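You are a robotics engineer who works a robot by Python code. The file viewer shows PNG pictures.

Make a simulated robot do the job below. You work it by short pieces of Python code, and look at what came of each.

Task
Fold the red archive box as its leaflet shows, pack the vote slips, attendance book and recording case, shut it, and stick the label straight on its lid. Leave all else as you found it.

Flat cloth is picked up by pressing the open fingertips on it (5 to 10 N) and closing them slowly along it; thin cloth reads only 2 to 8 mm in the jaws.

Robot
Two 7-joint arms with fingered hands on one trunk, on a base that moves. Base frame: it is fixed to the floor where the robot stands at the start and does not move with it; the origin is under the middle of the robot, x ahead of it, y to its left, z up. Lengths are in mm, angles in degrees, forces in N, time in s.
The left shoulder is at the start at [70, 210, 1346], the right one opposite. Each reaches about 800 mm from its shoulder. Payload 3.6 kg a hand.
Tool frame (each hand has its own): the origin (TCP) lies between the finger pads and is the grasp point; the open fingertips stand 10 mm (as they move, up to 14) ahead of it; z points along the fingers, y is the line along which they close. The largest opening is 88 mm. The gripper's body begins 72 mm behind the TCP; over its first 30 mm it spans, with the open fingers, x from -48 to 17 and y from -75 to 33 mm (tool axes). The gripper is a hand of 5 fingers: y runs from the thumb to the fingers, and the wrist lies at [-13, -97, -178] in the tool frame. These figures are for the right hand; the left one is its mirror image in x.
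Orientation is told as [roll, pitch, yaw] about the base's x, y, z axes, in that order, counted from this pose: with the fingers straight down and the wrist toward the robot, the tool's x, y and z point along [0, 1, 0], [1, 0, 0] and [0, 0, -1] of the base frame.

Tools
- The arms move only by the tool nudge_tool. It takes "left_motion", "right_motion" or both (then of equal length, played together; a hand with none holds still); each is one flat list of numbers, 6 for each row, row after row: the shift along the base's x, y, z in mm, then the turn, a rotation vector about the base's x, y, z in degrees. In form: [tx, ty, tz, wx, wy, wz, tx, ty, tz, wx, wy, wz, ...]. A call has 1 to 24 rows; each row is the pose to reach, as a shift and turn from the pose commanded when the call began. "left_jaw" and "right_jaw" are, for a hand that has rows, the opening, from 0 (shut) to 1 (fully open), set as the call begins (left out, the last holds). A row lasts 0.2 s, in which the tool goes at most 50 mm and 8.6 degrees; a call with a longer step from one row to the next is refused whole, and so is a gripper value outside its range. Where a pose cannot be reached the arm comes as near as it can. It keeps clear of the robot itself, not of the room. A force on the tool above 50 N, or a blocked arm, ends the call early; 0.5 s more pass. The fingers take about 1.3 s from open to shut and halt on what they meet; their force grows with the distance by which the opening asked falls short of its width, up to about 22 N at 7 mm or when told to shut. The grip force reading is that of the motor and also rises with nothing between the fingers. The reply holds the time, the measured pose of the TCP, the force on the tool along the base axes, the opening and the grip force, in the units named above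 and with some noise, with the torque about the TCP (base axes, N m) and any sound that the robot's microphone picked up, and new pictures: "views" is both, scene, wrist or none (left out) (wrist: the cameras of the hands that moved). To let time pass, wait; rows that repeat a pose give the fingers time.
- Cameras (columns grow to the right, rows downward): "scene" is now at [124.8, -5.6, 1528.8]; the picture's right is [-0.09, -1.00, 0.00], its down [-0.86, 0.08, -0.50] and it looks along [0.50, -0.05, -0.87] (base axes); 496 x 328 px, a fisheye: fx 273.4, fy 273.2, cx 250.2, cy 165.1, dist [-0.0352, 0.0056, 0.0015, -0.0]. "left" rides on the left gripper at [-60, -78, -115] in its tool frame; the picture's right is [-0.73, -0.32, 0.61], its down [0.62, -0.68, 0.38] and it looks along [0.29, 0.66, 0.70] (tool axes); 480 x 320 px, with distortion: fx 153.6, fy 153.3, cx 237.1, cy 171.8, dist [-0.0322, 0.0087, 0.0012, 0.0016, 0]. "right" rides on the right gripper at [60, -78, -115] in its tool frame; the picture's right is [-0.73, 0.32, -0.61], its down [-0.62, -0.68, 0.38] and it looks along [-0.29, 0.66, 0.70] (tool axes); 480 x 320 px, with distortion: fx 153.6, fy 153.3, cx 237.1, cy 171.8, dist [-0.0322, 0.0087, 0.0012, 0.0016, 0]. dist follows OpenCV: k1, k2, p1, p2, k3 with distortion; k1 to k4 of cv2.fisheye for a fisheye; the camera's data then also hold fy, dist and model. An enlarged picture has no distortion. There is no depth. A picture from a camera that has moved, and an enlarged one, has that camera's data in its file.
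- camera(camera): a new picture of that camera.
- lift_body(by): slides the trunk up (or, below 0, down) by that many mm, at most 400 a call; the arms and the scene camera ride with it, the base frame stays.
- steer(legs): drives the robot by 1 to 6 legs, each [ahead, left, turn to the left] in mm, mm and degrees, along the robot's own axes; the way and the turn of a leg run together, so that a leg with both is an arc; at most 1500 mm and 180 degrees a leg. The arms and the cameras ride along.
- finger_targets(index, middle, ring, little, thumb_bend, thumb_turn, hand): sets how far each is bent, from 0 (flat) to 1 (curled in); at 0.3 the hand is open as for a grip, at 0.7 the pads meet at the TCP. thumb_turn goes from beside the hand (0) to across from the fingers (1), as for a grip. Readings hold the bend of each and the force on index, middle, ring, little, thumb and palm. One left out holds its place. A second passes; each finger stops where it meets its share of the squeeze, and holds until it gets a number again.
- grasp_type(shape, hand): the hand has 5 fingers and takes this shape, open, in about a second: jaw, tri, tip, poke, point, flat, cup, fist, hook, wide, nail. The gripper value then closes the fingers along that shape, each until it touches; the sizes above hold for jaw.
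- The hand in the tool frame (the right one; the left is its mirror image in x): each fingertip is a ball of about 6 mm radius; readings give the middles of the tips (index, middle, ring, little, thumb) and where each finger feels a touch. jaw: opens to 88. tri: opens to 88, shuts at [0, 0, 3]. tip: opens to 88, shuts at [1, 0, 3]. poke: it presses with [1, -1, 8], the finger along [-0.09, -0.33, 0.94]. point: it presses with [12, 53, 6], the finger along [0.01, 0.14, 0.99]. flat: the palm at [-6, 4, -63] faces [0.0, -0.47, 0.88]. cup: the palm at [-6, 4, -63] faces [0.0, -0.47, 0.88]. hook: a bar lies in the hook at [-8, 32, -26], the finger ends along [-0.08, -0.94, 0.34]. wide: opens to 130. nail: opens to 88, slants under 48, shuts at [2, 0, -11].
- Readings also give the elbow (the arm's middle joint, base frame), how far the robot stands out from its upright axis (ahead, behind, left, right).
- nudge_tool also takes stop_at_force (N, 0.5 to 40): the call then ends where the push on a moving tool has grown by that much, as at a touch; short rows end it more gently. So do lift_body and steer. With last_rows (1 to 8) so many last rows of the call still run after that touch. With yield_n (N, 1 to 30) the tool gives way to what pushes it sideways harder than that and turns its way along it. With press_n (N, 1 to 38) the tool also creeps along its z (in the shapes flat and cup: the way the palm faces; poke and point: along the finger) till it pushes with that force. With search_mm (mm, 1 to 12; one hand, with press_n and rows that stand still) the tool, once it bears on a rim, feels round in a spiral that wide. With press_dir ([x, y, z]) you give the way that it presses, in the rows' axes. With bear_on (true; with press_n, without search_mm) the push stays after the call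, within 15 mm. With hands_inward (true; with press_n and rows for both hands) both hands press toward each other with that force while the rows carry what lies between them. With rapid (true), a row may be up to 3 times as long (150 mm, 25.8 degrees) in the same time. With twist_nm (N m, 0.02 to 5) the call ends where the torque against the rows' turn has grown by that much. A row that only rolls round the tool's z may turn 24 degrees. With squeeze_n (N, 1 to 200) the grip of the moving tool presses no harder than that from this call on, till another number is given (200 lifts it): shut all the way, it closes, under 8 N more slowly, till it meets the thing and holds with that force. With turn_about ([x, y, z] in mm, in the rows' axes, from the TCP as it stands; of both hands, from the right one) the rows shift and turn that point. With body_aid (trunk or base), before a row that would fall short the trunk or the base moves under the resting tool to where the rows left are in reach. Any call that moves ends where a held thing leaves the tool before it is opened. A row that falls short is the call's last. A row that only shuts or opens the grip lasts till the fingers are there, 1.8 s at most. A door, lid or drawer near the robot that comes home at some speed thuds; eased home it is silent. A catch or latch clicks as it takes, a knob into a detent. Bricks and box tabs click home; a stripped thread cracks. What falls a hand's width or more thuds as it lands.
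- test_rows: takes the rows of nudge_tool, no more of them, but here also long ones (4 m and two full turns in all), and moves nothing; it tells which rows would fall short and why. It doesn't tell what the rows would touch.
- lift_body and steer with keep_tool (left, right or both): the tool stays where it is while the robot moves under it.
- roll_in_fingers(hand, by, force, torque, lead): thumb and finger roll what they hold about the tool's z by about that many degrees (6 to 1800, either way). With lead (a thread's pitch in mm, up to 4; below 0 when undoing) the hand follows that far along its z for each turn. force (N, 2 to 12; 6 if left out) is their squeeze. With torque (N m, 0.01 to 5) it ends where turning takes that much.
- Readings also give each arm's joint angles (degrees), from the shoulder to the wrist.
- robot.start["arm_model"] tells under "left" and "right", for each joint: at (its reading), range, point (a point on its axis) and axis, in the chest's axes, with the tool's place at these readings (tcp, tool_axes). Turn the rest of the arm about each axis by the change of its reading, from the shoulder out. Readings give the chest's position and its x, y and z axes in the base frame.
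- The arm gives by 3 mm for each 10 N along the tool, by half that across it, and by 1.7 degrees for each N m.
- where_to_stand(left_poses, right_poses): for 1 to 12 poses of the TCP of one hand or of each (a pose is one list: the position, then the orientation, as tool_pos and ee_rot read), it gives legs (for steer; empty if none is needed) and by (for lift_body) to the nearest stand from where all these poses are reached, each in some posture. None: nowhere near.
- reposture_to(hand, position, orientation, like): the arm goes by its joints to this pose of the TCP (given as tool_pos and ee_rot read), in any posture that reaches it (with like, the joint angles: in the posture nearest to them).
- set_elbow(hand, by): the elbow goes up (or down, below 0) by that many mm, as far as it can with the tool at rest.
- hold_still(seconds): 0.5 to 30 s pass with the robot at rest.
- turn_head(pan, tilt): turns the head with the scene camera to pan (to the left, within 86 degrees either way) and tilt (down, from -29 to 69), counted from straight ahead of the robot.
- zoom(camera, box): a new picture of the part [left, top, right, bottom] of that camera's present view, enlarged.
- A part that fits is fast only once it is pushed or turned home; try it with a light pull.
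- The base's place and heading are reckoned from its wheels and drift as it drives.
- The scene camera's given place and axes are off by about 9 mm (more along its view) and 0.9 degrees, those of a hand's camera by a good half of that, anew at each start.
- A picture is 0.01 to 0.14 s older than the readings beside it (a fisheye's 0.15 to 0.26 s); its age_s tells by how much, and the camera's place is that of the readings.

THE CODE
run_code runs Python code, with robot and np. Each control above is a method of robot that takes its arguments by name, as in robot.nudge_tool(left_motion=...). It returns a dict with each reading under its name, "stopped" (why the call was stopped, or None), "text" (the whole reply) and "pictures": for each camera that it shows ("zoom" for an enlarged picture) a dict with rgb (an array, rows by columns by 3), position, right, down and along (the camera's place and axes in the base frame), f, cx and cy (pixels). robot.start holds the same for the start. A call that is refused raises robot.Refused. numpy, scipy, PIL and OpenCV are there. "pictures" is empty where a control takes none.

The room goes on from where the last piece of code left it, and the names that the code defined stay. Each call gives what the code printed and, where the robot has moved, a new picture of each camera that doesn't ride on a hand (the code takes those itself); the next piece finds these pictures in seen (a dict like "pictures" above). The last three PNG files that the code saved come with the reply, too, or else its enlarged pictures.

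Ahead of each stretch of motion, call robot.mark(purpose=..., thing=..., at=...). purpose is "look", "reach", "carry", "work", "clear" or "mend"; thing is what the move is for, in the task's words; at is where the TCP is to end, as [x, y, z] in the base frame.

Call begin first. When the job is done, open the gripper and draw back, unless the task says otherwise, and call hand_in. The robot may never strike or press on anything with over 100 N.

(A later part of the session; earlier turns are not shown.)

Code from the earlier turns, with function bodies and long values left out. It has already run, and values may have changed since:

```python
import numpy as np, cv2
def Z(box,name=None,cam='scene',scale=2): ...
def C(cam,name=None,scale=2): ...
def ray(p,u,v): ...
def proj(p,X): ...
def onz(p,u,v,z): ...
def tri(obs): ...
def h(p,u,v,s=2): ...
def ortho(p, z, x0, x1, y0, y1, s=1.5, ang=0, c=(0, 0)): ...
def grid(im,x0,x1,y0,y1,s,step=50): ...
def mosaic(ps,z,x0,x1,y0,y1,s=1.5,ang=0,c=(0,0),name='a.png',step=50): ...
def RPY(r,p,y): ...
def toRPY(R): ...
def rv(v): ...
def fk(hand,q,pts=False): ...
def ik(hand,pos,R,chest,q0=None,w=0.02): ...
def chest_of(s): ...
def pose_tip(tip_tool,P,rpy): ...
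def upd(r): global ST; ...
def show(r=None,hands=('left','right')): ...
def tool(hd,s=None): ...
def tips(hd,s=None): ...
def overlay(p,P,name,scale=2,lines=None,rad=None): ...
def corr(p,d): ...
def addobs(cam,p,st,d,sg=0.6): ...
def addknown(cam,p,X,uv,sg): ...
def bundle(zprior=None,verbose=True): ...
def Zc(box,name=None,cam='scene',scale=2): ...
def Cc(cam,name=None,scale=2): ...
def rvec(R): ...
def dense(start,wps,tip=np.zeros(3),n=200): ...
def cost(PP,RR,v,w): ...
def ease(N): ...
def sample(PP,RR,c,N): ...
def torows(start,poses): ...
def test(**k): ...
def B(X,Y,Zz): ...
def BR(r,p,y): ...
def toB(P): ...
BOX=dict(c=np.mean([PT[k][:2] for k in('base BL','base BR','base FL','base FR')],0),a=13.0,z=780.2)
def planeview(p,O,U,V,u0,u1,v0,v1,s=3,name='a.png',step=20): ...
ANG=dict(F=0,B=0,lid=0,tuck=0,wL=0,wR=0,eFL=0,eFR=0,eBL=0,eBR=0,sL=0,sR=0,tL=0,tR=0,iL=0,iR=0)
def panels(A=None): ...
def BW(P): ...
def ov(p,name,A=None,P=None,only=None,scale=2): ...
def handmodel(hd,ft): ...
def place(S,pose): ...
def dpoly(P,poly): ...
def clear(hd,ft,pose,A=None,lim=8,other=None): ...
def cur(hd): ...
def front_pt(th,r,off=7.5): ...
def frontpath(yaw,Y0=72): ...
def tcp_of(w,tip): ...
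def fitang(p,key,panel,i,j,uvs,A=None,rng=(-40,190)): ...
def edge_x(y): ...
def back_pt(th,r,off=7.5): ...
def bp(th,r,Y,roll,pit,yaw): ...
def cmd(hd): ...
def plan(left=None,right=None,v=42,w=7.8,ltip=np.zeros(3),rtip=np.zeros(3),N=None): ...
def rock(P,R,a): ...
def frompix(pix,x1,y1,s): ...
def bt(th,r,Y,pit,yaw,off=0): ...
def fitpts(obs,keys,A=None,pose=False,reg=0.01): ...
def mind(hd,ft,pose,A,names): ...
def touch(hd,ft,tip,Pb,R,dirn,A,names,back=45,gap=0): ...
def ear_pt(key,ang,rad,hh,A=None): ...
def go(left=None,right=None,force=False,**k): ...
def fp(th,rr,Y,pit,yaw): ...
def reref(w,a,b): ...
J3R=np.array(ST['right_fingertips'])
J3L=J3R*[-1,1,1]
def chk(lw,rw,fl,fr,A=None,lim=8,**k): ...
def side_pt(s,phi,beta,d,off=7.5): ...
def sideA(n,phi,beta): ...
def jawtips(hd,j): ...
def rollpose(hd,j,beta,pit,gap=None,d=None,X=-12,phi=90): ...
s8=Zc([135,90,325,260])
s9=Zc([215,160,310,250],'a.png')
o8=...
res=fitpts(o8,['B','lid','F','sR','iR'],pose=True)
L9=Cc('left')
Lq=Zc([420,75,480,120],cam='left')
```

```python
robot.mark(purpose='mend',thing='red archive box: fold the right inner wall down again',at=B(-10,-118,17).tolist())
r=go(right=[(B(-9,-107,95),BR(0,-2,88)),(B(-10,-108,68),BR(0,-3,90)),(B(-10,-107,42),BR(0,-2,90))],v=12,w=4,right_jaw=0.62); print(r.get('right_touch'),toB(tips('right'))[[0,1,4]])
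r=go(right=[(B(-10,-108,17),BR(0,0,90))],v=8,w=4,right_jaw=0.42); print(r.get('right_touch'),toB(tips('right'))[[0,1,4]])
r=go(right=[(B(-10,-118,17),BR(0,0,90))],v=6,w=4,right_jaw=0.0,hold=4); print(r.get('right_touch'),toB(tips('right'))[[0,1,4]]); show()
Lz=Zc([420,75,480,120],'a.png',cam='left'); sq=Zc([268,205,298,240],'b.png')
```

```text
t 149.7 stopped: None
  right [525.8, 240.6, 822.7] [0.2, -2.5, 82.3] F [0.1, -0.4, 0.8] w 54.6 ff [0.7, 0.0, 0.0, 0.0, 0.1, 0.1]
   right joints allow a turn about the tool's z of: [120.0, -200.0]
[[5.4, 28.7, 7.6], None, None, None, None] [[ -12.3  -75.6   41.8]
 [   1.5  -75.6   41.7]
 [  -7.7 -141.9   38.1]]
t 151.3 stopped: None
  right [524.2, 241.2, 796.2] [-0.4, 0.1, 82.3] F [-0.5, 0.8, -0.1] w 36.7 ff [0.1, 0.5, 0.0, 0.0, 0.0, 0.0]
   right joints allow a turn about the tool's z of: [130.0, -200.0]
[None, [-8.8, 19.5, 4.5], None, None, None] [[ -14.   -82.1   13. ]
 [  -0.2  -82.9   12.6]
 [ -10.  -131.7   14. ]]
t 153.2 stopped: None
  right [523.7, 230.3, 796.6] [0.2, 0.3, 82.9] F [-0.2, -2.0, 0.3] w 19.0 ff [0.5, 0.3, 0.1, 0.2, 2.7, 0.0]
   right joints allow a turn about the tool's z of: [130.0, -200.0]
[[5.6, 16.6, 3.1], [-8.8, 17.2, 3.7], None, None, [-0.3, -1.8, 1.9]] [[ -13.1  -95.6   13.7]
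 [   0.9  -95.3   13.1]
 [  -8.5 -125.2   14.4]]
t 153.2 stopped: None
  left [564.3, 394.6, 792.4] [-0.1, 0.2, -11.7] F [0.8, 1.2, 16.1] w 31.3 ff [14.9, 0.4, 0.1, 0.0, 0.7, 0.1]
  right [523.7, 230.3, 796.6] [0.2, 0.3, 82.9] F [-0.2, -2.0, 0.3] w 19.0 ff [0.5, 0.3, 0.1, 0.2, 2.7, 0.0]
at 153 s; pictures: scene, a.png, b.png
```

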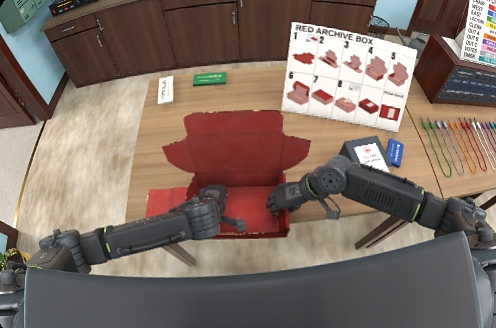

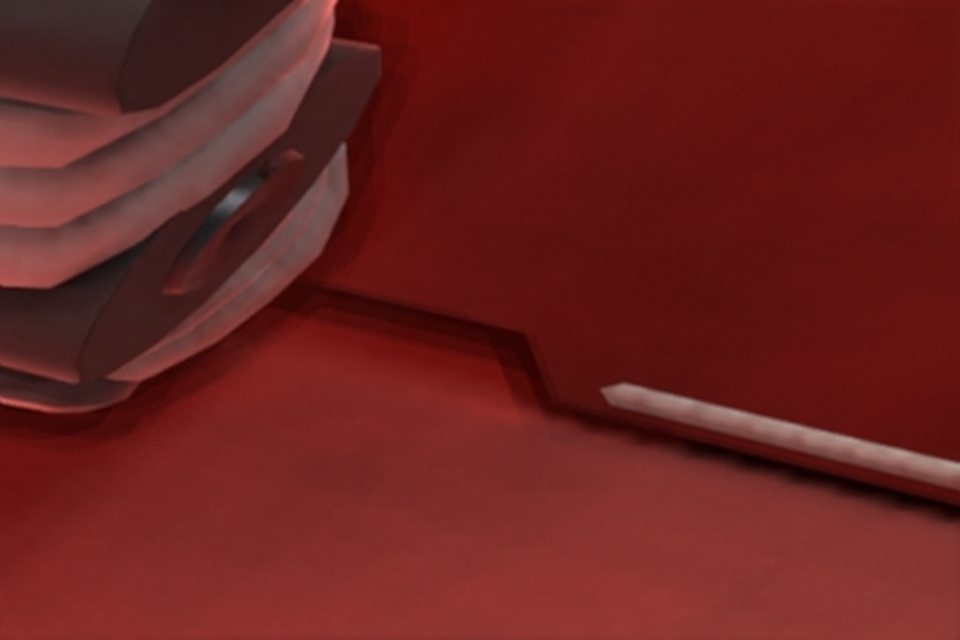

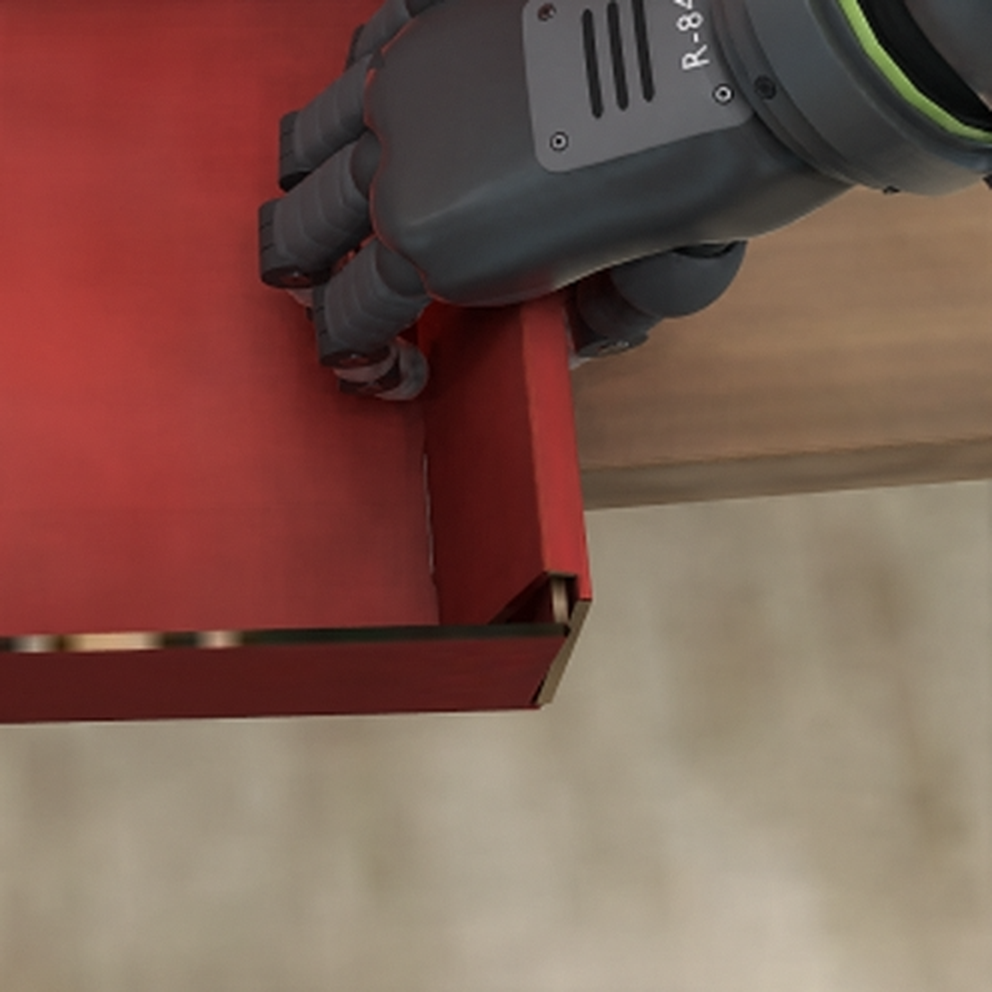

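```python
print(r['right_finger_force'],r['right_bend'],r['right_fingertips'])
r=upd(robot.nudge_tool(right_motion=[0]*24,right_jaw=0.0)); show(r,('right',)); print(r['right_finger_force'],r['right_bend'],r.get('right_touch'),toB(tips('right'))[[0,1,4]])
print([l for l in r['text'].split('\n') if not l.startswith(('left_','right_'))])
Lz=Zc([420,75,480,120],'a.png',cam='left')
```

```text
22.0 [0.55, 0.55, 0.56, 0.6, 0.7, 1.0] [[4.7, 23.0, 2.6], [-9.3, 23.2, 3.1], [-23.3, 22.3, 0.3], [-34.5, 19.4, -9.7], [0.3, -6.7, 2.0]]
t 154.8 stopped: None
  right [521.2, 228.0, 794.6] [0.1, 0.5, 82.9] F [-1.6, -6.9, 1.0] w 14.7 ff [5.5, 1.7, 1.4, 0.1, 17.0, 1.6]
22.0 [0.63, 0.63, 0.62, 0.62, 0.73, 1.0] [[6.2, 10.8, 2.1], [-9.2, 11.3, 0.8], [-23.2, 11.2, -0.6], None, [1.4, 2.2, 0.5]] [[ -15.8 -106.4   11.9]
 [  -1.9 -105.8   13.1]
 [ -10.5 -122.7   13. ]]
['clock: 154.8', "right joints allow a turn about the tool's z of: [130.0, -200.0]", 'trunk travel left (down, up): [-814.0, 126.0]', 'robot x, y, heading: [178.6, 357.7, -3.8]', 'stands out: [436.0, 267.0, 420.0, 487.0]', 'chest position: [180.0, 354.5, 1277.9]', 'chest axes: [[0.9981, -0.061, -0.0006], [0.061, 0.9981, 0.0013], [0.0005, -0.0013, 1.0]]', 'head pan, tilt: [-5.3, 60.0]']
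at 155 s; pictures: scene, a.png
```

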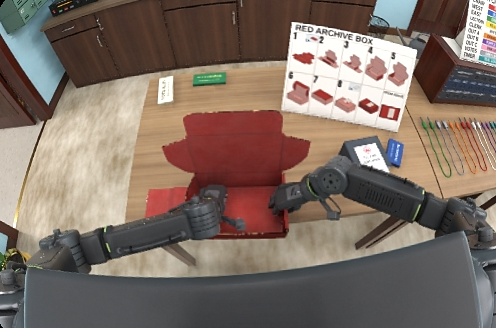

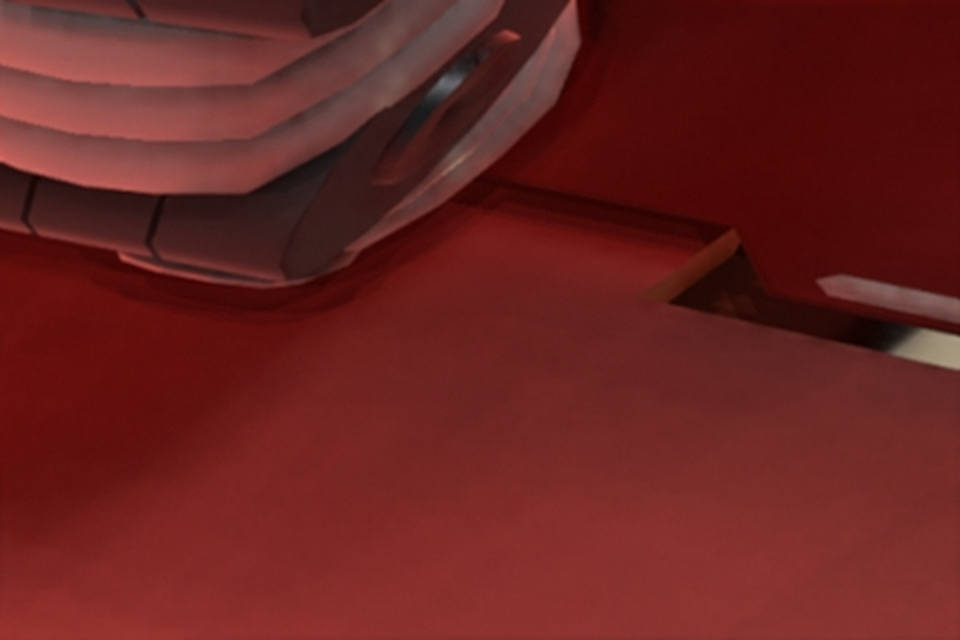

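```python
def snd(r): 
    ex=[l for l in r['text'].split('\n') if not any(l.startswith(k) for k in('left_','right_','clock','trunk travel','robot x','stands out','chest','head pan')) and 'joints allow' not in l]
    return ex
Tc,Rc=cmd('right'); print(toB(Tc))
p=toB(Tc); 
robot.mark(purpose='work',thing='red archive box: seat the right tabs by pressing the rim',at=B(-10,-119,13).tolist())
r=go(right=[(B(p[0],-119.5,p[2]),BR(0,-6,90))],v=3,w=2,right_jaw=0.0,squeeze_n=7,press_n=16,bear_on=True,hold=5); print(r.get('right_touch'),toB(tips('right'))[[0,1,4]],snd(r)); show()
Lz2=Zc([420,75,480,120],'a.png',cam='left'); sq=Zc([268,205,298,240],'b.png')
```

```text
[  -9.9 -117.7   17. ]
t 157.5 stopped: None
  right [523.0, 230.4, 793.8] [-0.4, -5.7, 82.8] F [-2.3, 3.4, 17.0] w 14.9 ff [0.2, 0.0, 0.6, 2.5, 7.9, 13.2]
   right joints allow a turn about the tool's z of: [120.0, -200.0]
[None, None, [-23.2, 11.0, 0.2], [-40.8, 12.4, -60.5], [0.6, -0.2, 2.0]] [[ -13.9 -101.    12.3]
 [  -0.2 -100.5   12.1]
 [  -9.5 -124.5   11.2]] []
t 157.5 stopped: None
  left [564.7, 394.1, 792.6] [-0.2, 0.6, -11.7] F [2.6, -0.1, 14.8] w 33.4 ff [7.0, 4.9, 0.0, 0.1, 3.5, 0.1]
  right [523.0, 230.4, 793.8] [-0.4, -5.7, 82.8] F [-2.3, 3.4, 17.0] w 14.9 ff [0.2, 0.0, 0.6, 2.5, 7.9, 13.2]
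at 157 s; pictures: scene, a.png, b.png
```

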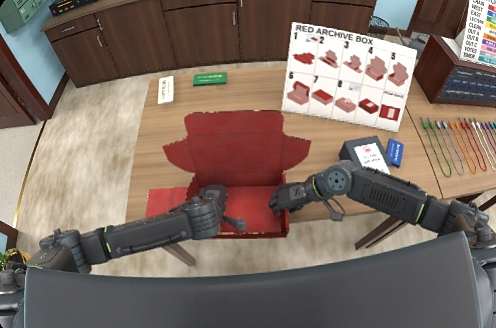

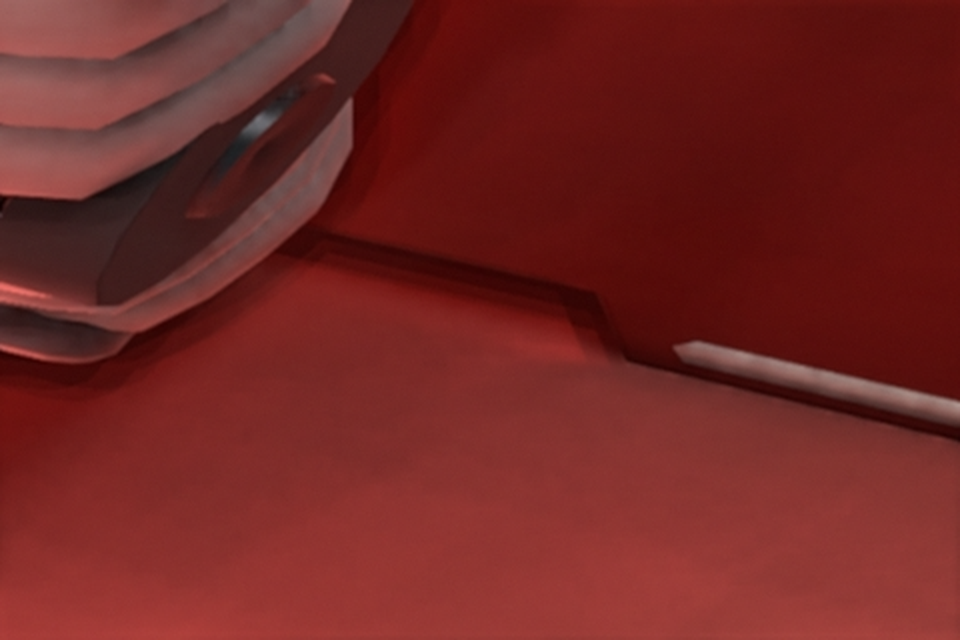

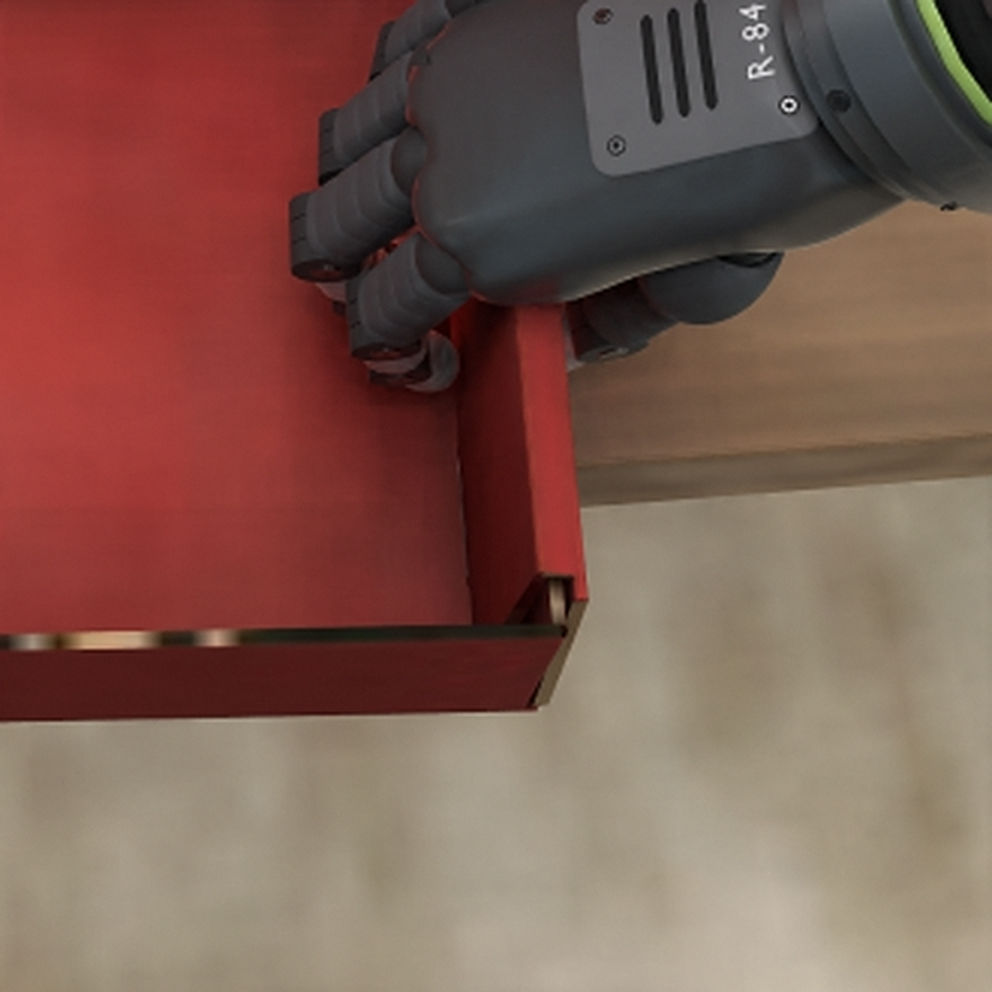

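```python
Tc,Rc=cmd('right'); p=toB(Tc); print(p)
r=go(right=[(B(p[0],p[1]-3,p[2]),Rc)],v=1.5,w=2,right_jaw=0.0,squeeze_n=200,press_n=11,bear_on=True,hold=7); print(r.get('right_touch'),toB(tips('right'))[[0,1,4]],snd(r)); show()
Lz2=Zc([420,75,480,120],'a.png',cam='left'); sq=Zc([268,205,298,240],'b.png')
```

```text
[  -9.2 -119.6    6.8]
t 159.5 stopped: None
  right [523.4, 228.3, 792.8] [-0.2, -4.9, 83.5] F [1.5, 7.3, 12.5] w 13.1 ff [6.5, 2.1, 2.0, 13.9, 17.8, 9.3]
   right joints allow a turn about the tool's z of: [120.0, -210.0]
[[5.3, 11.5, 2.5], [-8.7, 10.3, 2.2], [-22.7, 10.3, -0.8], [-41.0, 14.8, -61.0], [0.5, 1.0, 0.7]] [[ -12.7 -106.9   11. ]
 [   1.7 -104.7   12. ]
 [  -9.  -121.9   11.7]] []
t 159.5 stopped: None
  left [564.6, 393.5, 792.9] [-0.4, 0.1, -11.8] F [1.4, -3.6, 17.6] w 31.6 ff [13.8, 2.5, 0.0, 0.1, 0.1, 0.0]
  right [523.4, 228.3, 792.8] [-0.2, -4.9, 83.5] F [1.5, 7.3, 12.5] w 13.1 ff [6.5, 2.1, 2.0, 13.9, 17.8, 9.3]
at 160 s; pictures: scene, a.png, b.png
```

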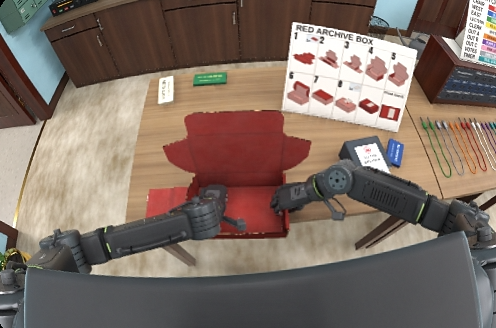

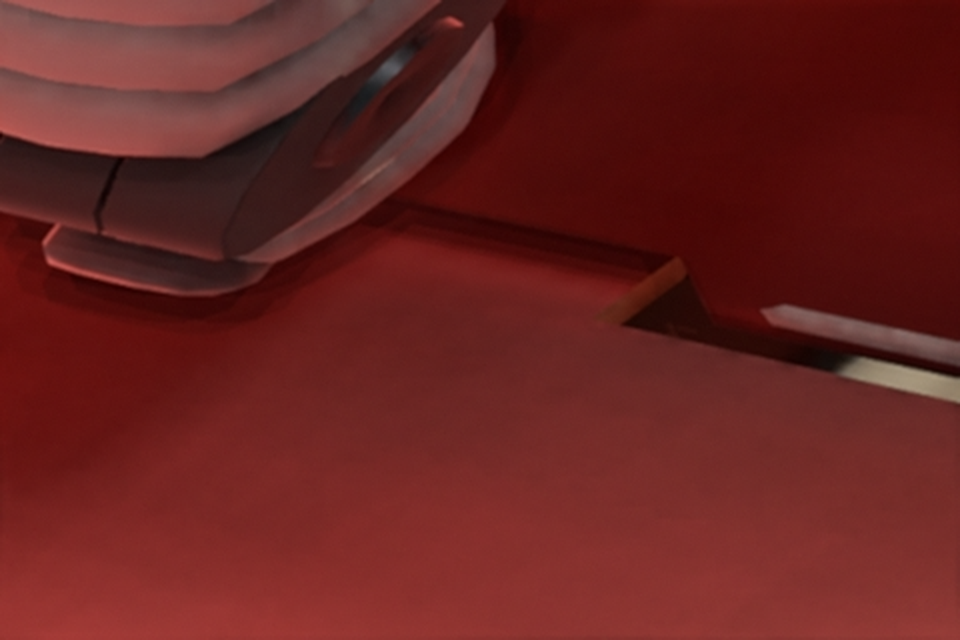

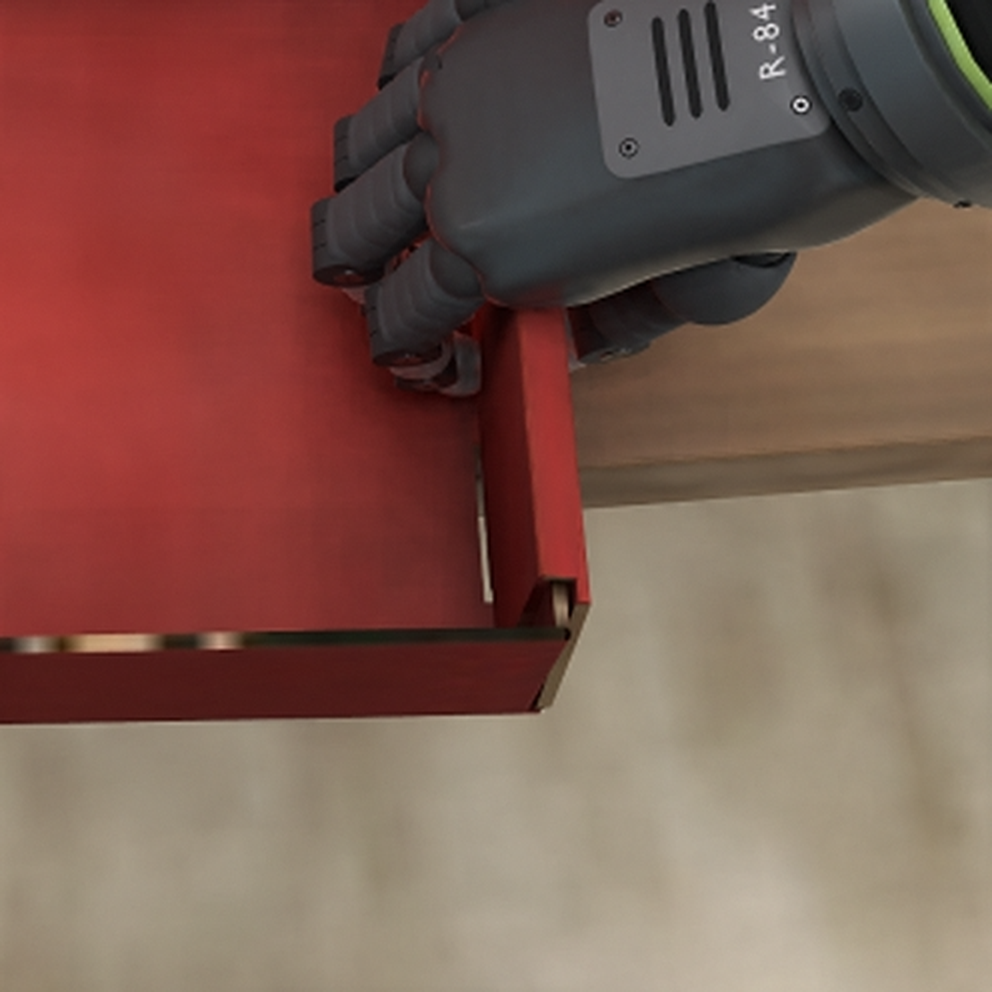

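```python
Tc,Rc=cmd('right'); p=toB(Tc); print(p)
r=go(right=[(B(p[0],p[1]+3,p[2]),Rc)],v=1.5,w=2,right_jaw=0.3,press_n=11,bear_on=True,hold=3); print(r.get('right_touch'),toB(tips('right'))[[0,1,4]],snd(r)); show()
Lz2=Zc([420,75,480,120],'a.png',cam='left'); sq=Zc([268,205,298,240],'b.png')
```

```text
[  -9.2 -123.2    8.5]
t 161.2 stopped: None
  right [522.5, 230.4, 792.4] [-0.3, -6.3, 82.7] F [-0.9, 1.5, 8.4] w 28.3 ff [0.0, 0.1, 0.0, 3.4, 0.0, 7.7]
   right joints allow a turn about the tool's z of: [120.0, -210.0]
[None, None, None, [-39.5, 13.5, -60.9], None] [[ -13.1  -99.4   11.3]
 [   0.2  -99.7   11.1]
 [  -9.  -138.5    8.6]] []
t 161.2 stopped: None
  left [564.3, 393.2, 793.1] [-0.1, 0.4, -11.8] F [2.3, -0.8, 17.3] w 28.4 ff [10.8, 3.7, 0.1, 0.1, 3.3, 0.1]
  right [522.5, 230.4, 792.4] [-0.3, -6.3, 82.7] F [-0.9, 1.5, 8.4] w 28.3 ff [0.0, 0.1, 0.0, 3.4, 0.0, 7.7]
at 161 s; pictures: scene, a.png, b.png
```

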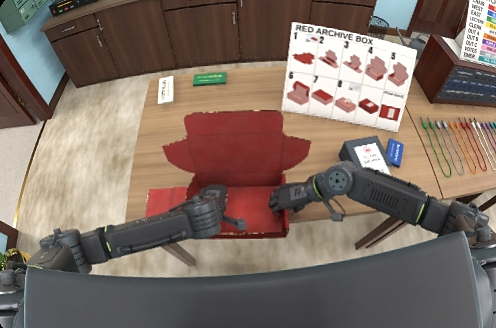

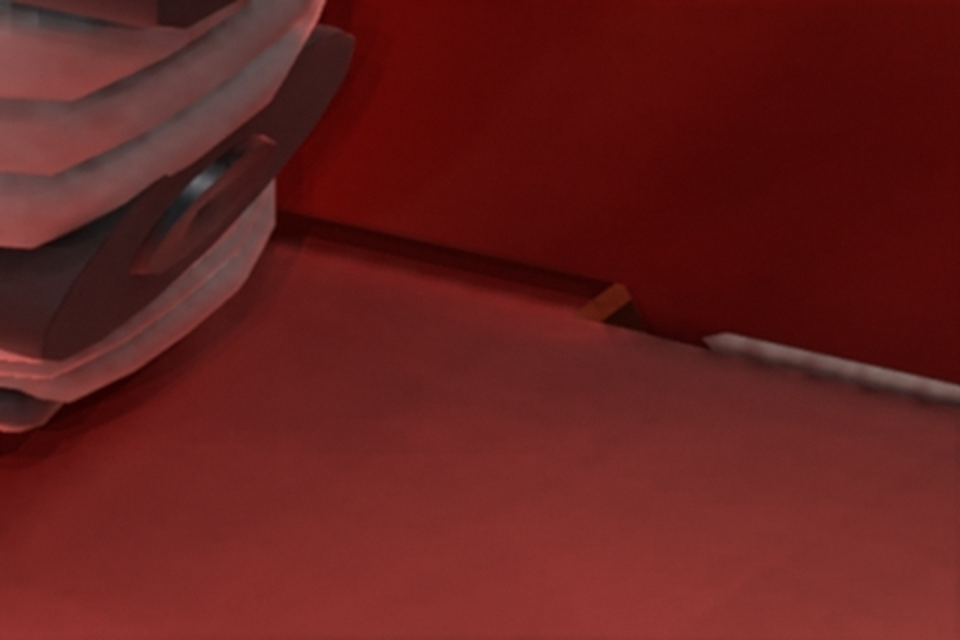

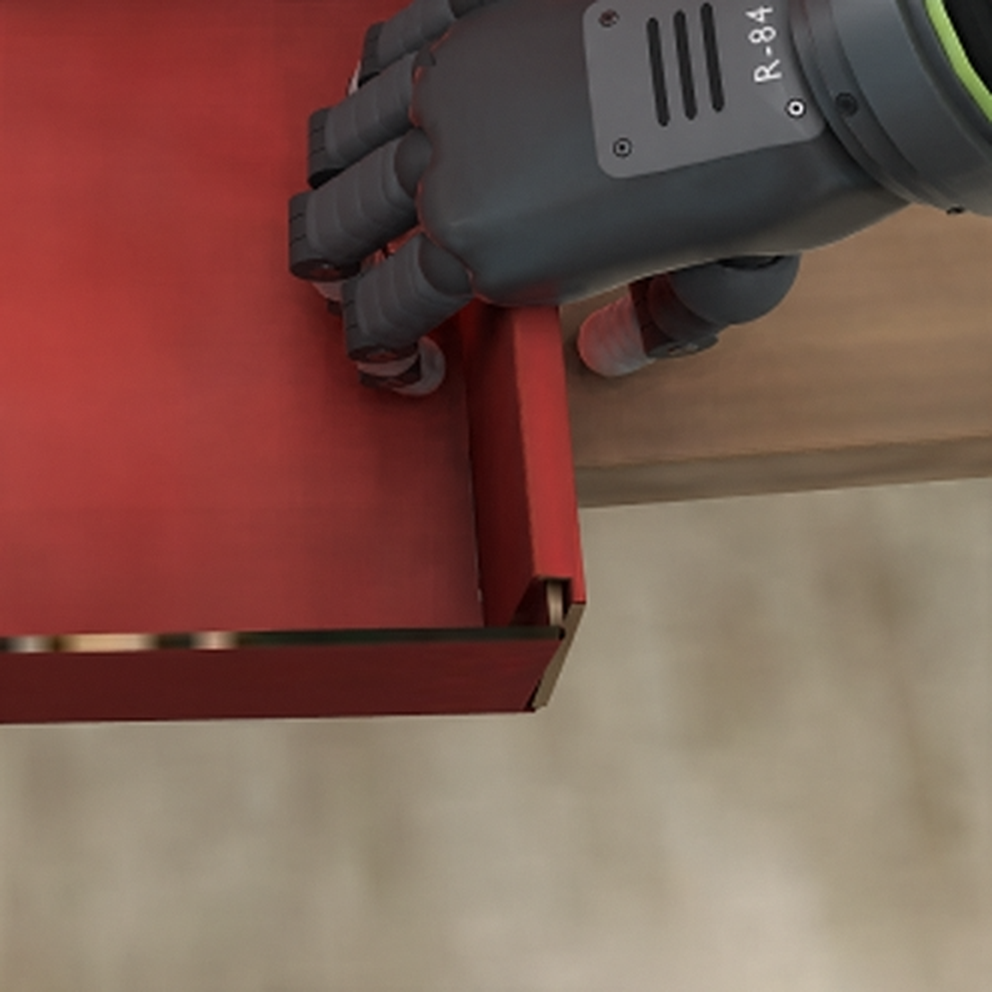

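```python
r=upd(robot.nudge_tool(right_motion=[0]*42,press_n=30,bear_on=True)); show(r); print(r.get('right_touch'),toB(tips('right'))[[0,1,4]],snd(r))
Lz2=Zc([420,75,480,120],'a.png',cam='left'); sq=Zc([268,205,298,240],'b.png'); Lw=Zc([300,0,480,140],'c.png',cam='left')
```

```text
t 162.7 stopped: None
  left [563.6, 393.3, 793.0] [-0.1, 0.2, -11.8] F [3.0, -0.9, 17.0] w 30.7 ff [4.1, 9.3, 0.1, 0.0, 3.5, 0.0]
  right [523.4, 229.0, 792.6] [-0.2, -5.9, 82.7] F [-1.0, -1.0, 29.5] w 26.6 ff [0.0, 0.1, 0.0, 2.8, 17.6, 10.3]
[None, None, None, [-41.1, 14.0, -61.9], [2.2, -22.1, 10.2]] [[ -12.  -100.6   11.4]
 [   1.3 -101.    11.2]
 [  -8.  -138.3    7.4]] ['heard: click, click']
at 163 s; pictures: scene, a.png, b.png, c.png
```

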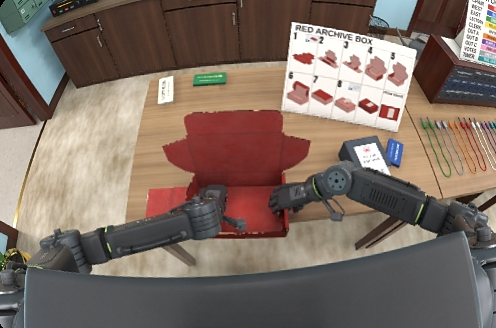

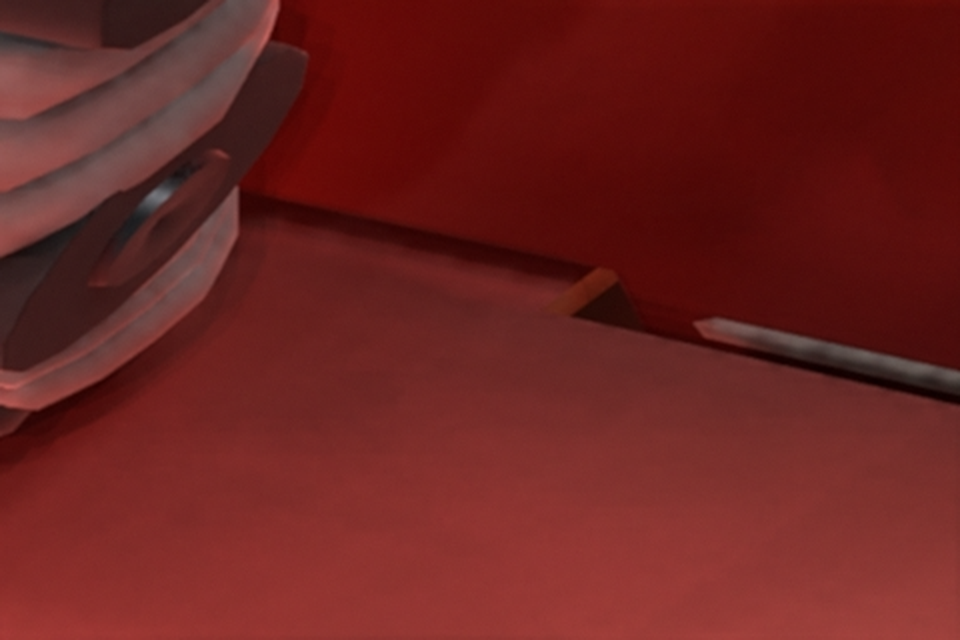

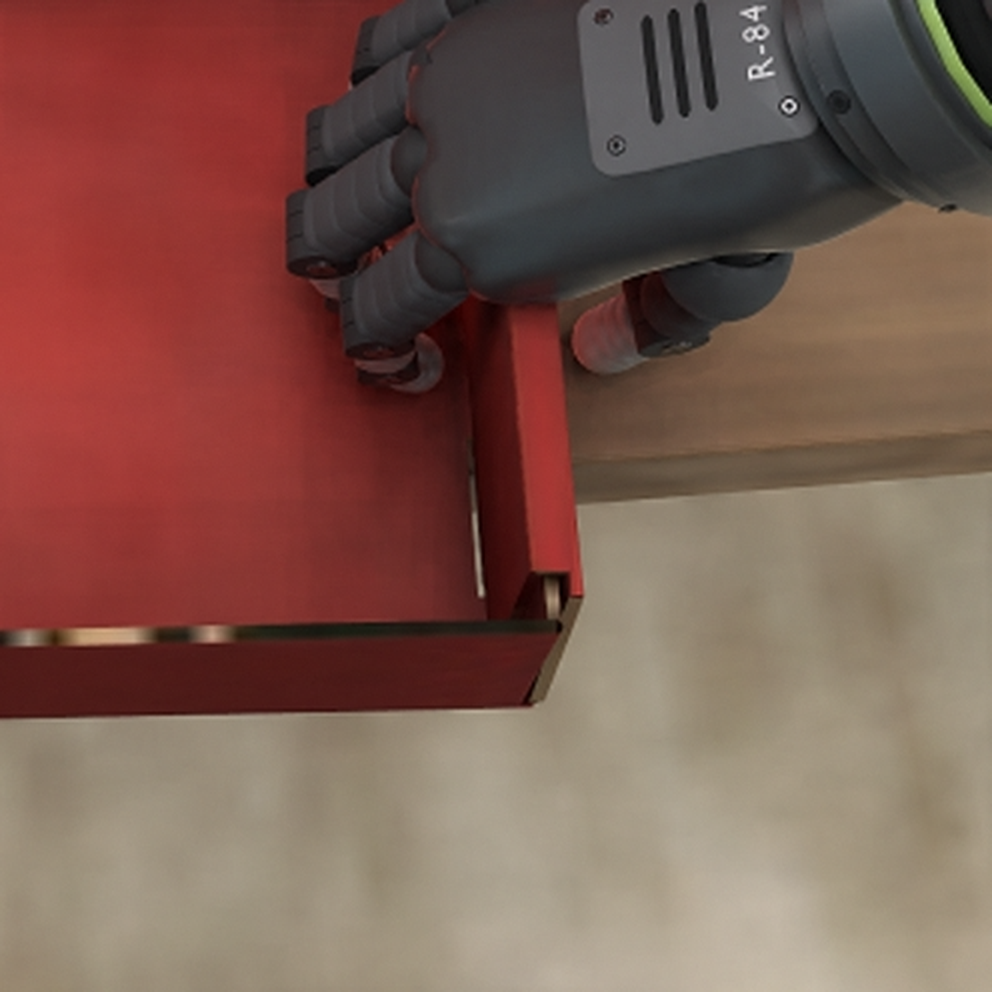

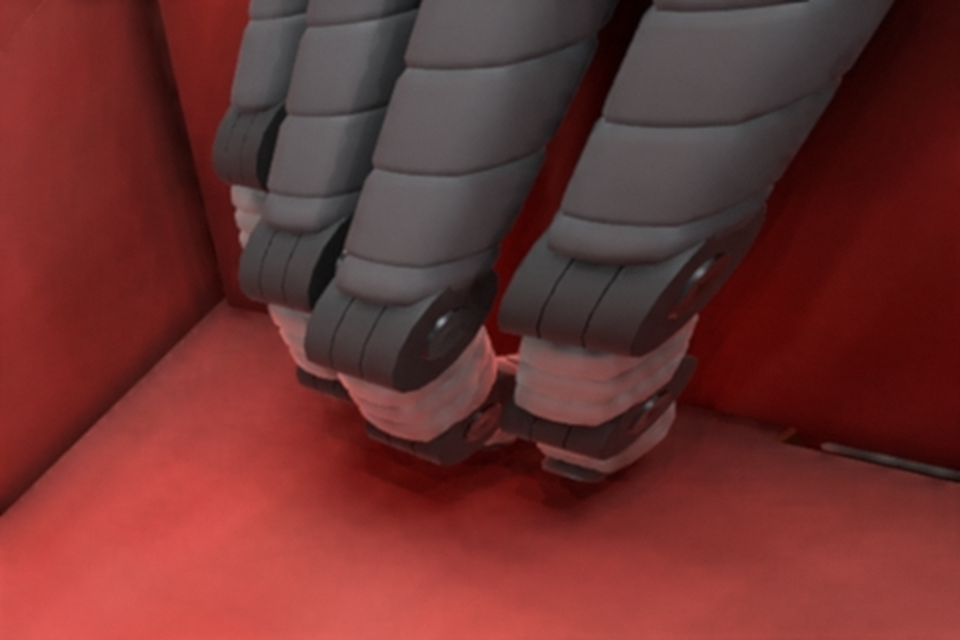

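```python
ANG.update(sR=90,tR=90,iR=90,eBR=90,eFR=90,F=83.5,B=83.5,lid=-1.4)
robot.mark(purpose='clear',thing='red archive box: right side wall',at=B(-3,-88,100).tolist())
r=go(right=[(B(-11,-118,20),BR(0,-4,90)),(B(-11,-116,55),BR(0,-1,89)),(B(-8,-110,92),BR(0,0,86)),(B(-3,-88,100),BR(0,0,82))],v=18,right_jaw=0.35)
Lz=Zc([320,40,480,140],'a.png',cam='left')
s8=Zc([135,90,325,260]); ov(s8,'b.png')
```

```text
t 164.9 stopped: None
  right [533.9, 257.7, 879.5] [0.1, 0.4, 74.6] F [0.8, 0.5, 0.1] w 31.6 ff [0.0, 0.0, 0.0, 0.0, 0.0, 0.0]
   right joints allow a turn about the tool's z of: [90.0, -200.0]
at 165 s; pictures: scene, a.png, b.png
```

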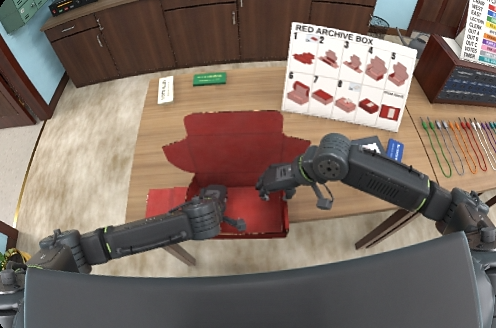

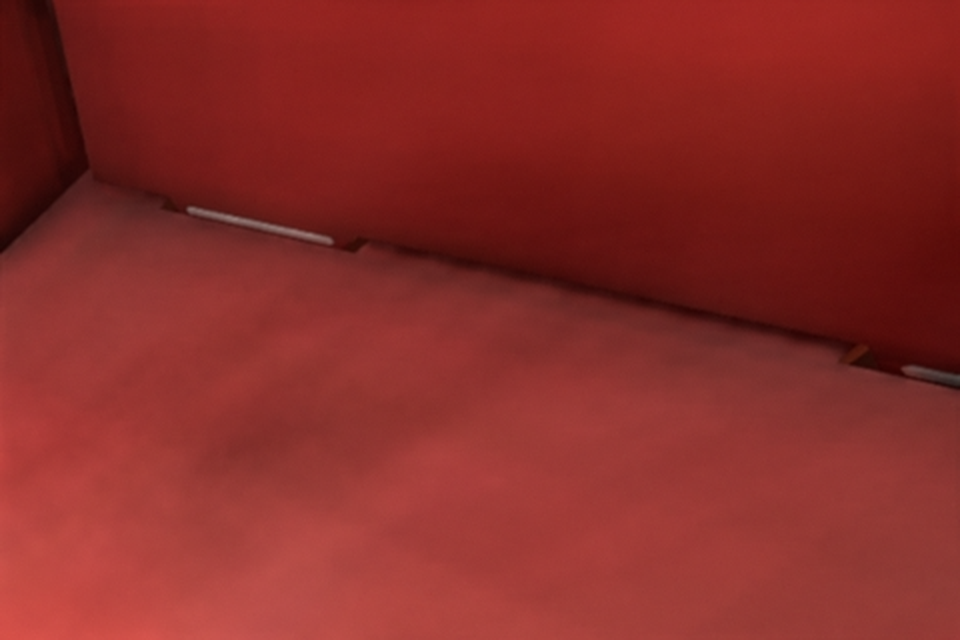

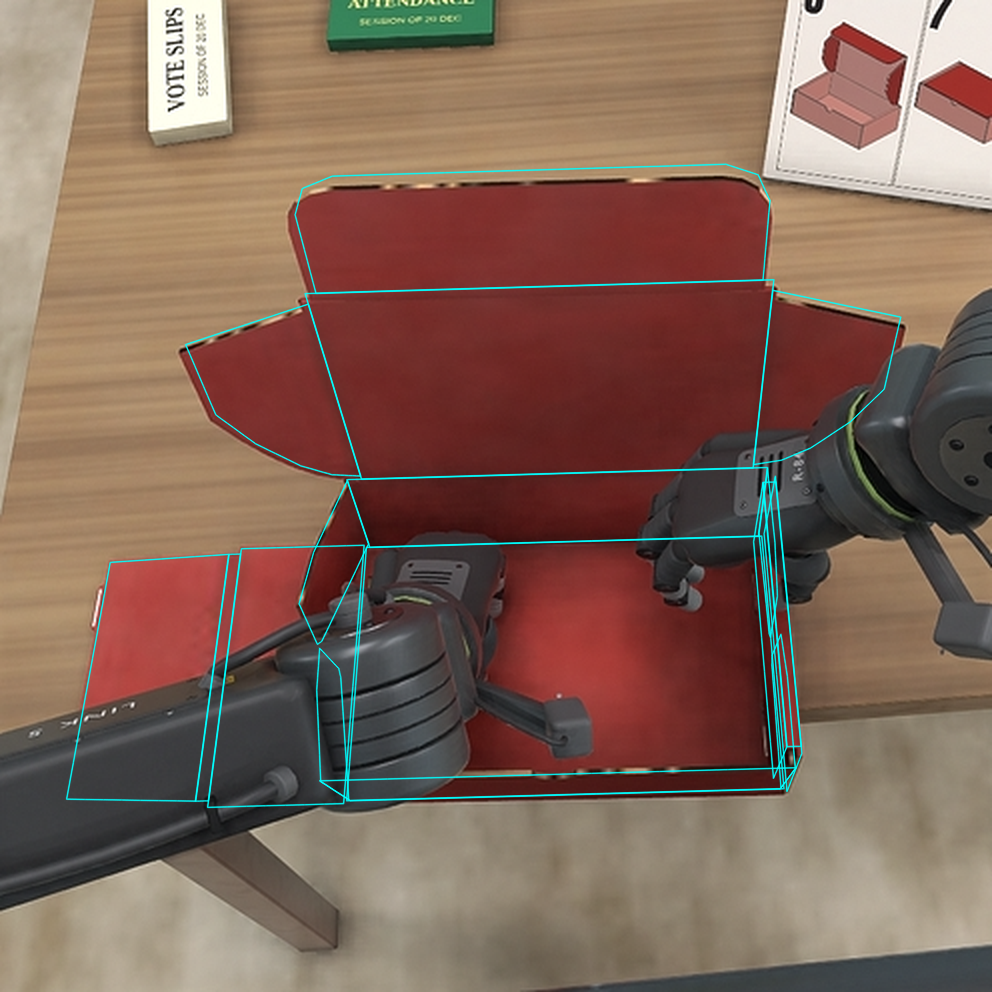

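```python
ANG.update(B=84.5)
lw=[(B(8,56,60),BR(0,0,-7)),(B(0,95,108),BR(0,-3,-18)),(B(-55,200,105),BR(0,-10,-34)),(B(-150,268,45),BR(0,-19,-45)),(B(-172,280,-15),BR(0,-22,-46))]
rw=[(B(0,-65,98),BR(0,0,80)),(B(3,-49,70),BR(0,0,78)),(B(4,-46,17),BR(0,1,78))]
chk(lw,rw,J3L,J3R,lim=6)
robot.mark(purpose='reach',thing='red archive box: right hand holds the base, left goes to the left side wall',at=B(4,-46,12).tolist())
go(left=lw,right=rw,v=34,w=7)
r=upd(robot.nudge_tool(right_motion=[0]*18,press_n=17,bear_on=True)); show(r,('right',)); print(toB(tips('right')))
r=upd(robot.grasp_type(shape='flat',hand='left')); FLATL=np.array(r['left_fingertips']); print(FLATL,toB(tips('left')))
s8=Zc([125,130,295,265]); ov(s8,'b.png')
R8=Cc('right'); ov(R8,'c.png')
```

```text
0 L other:cam-idxS=66 | R 
1 L other:palm-midS=70 | R 
2 L other:idxS-midS=79 | R 
3 L other:idxS-midS=105 | R 
4 L other:idxS-midS=137 | R 
5 L other:idxS-midS=173 | R 
6 L other:idxS-idxS=208 | R 
7 L other:idxS-idxS=238 | R 
8 L other:idxS-idxS=266 | R 
9 L other:midS-idxS=288 | R 
10 L other:midS-idxS=299 | R 
11 L other:midS-idxS=303 | R base:idx=5 base:mid=5 base:thb=5
t 169.3 stopped: None
  left [414.8, 646.5, 765.2] [0.1, -21.6, -53.5] F [0.4, 0.2, 0.5] w 32.4 ff [0.1, 0.1, 0.0, 0.1, 0.0, 0.0]
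  right [543.1, 300.9, 797.4] [0.1, 0.9, 70.2] F [0.0, 0.1, -0.6] w 31.6 ff [0.0, 0.0, 0.1, 0.0, 0.0, 0.1]
   left joints allow a turn about the tool's z of: [50.0, -160.0] | right joints allow a turn about the tool's z of: [100.0, -190.0]
t 170.6 stopped: None
  right [544.4, 302.5, 792.9] [-0.1, 0.4, 70.2] F [0.0, 0.1, 22.3] w 31.6 ff [9.0, 5.1, 0.0, 0.0, 7.5, 0.0]
[[  2.1 -24.1  10.2]
 [ 16.  -25.9   9.7]
 [ 29.6 -27.5  13.5]
 [ 41.7 -27.8  22.8]
 [ -1.9 -66.2  10.3]]
[[ -8.9  77.2 -17.6]
 [  8.4  86.5 -14.5]
 [ 27.1  78.5 -17.3]
 [ 45.1  58.9 -24.1]
 [-38.2  44.4 -38.3]] [[-132.   227.5   31.1]
 [-112.8  232.5   31.7]
 [-105.2  251.6   31.3]
 [-106.7  279.    30.4]
 [-179.6  234.5   38.1]]
at 172 s; pictures: scene, b.png, c.png
```

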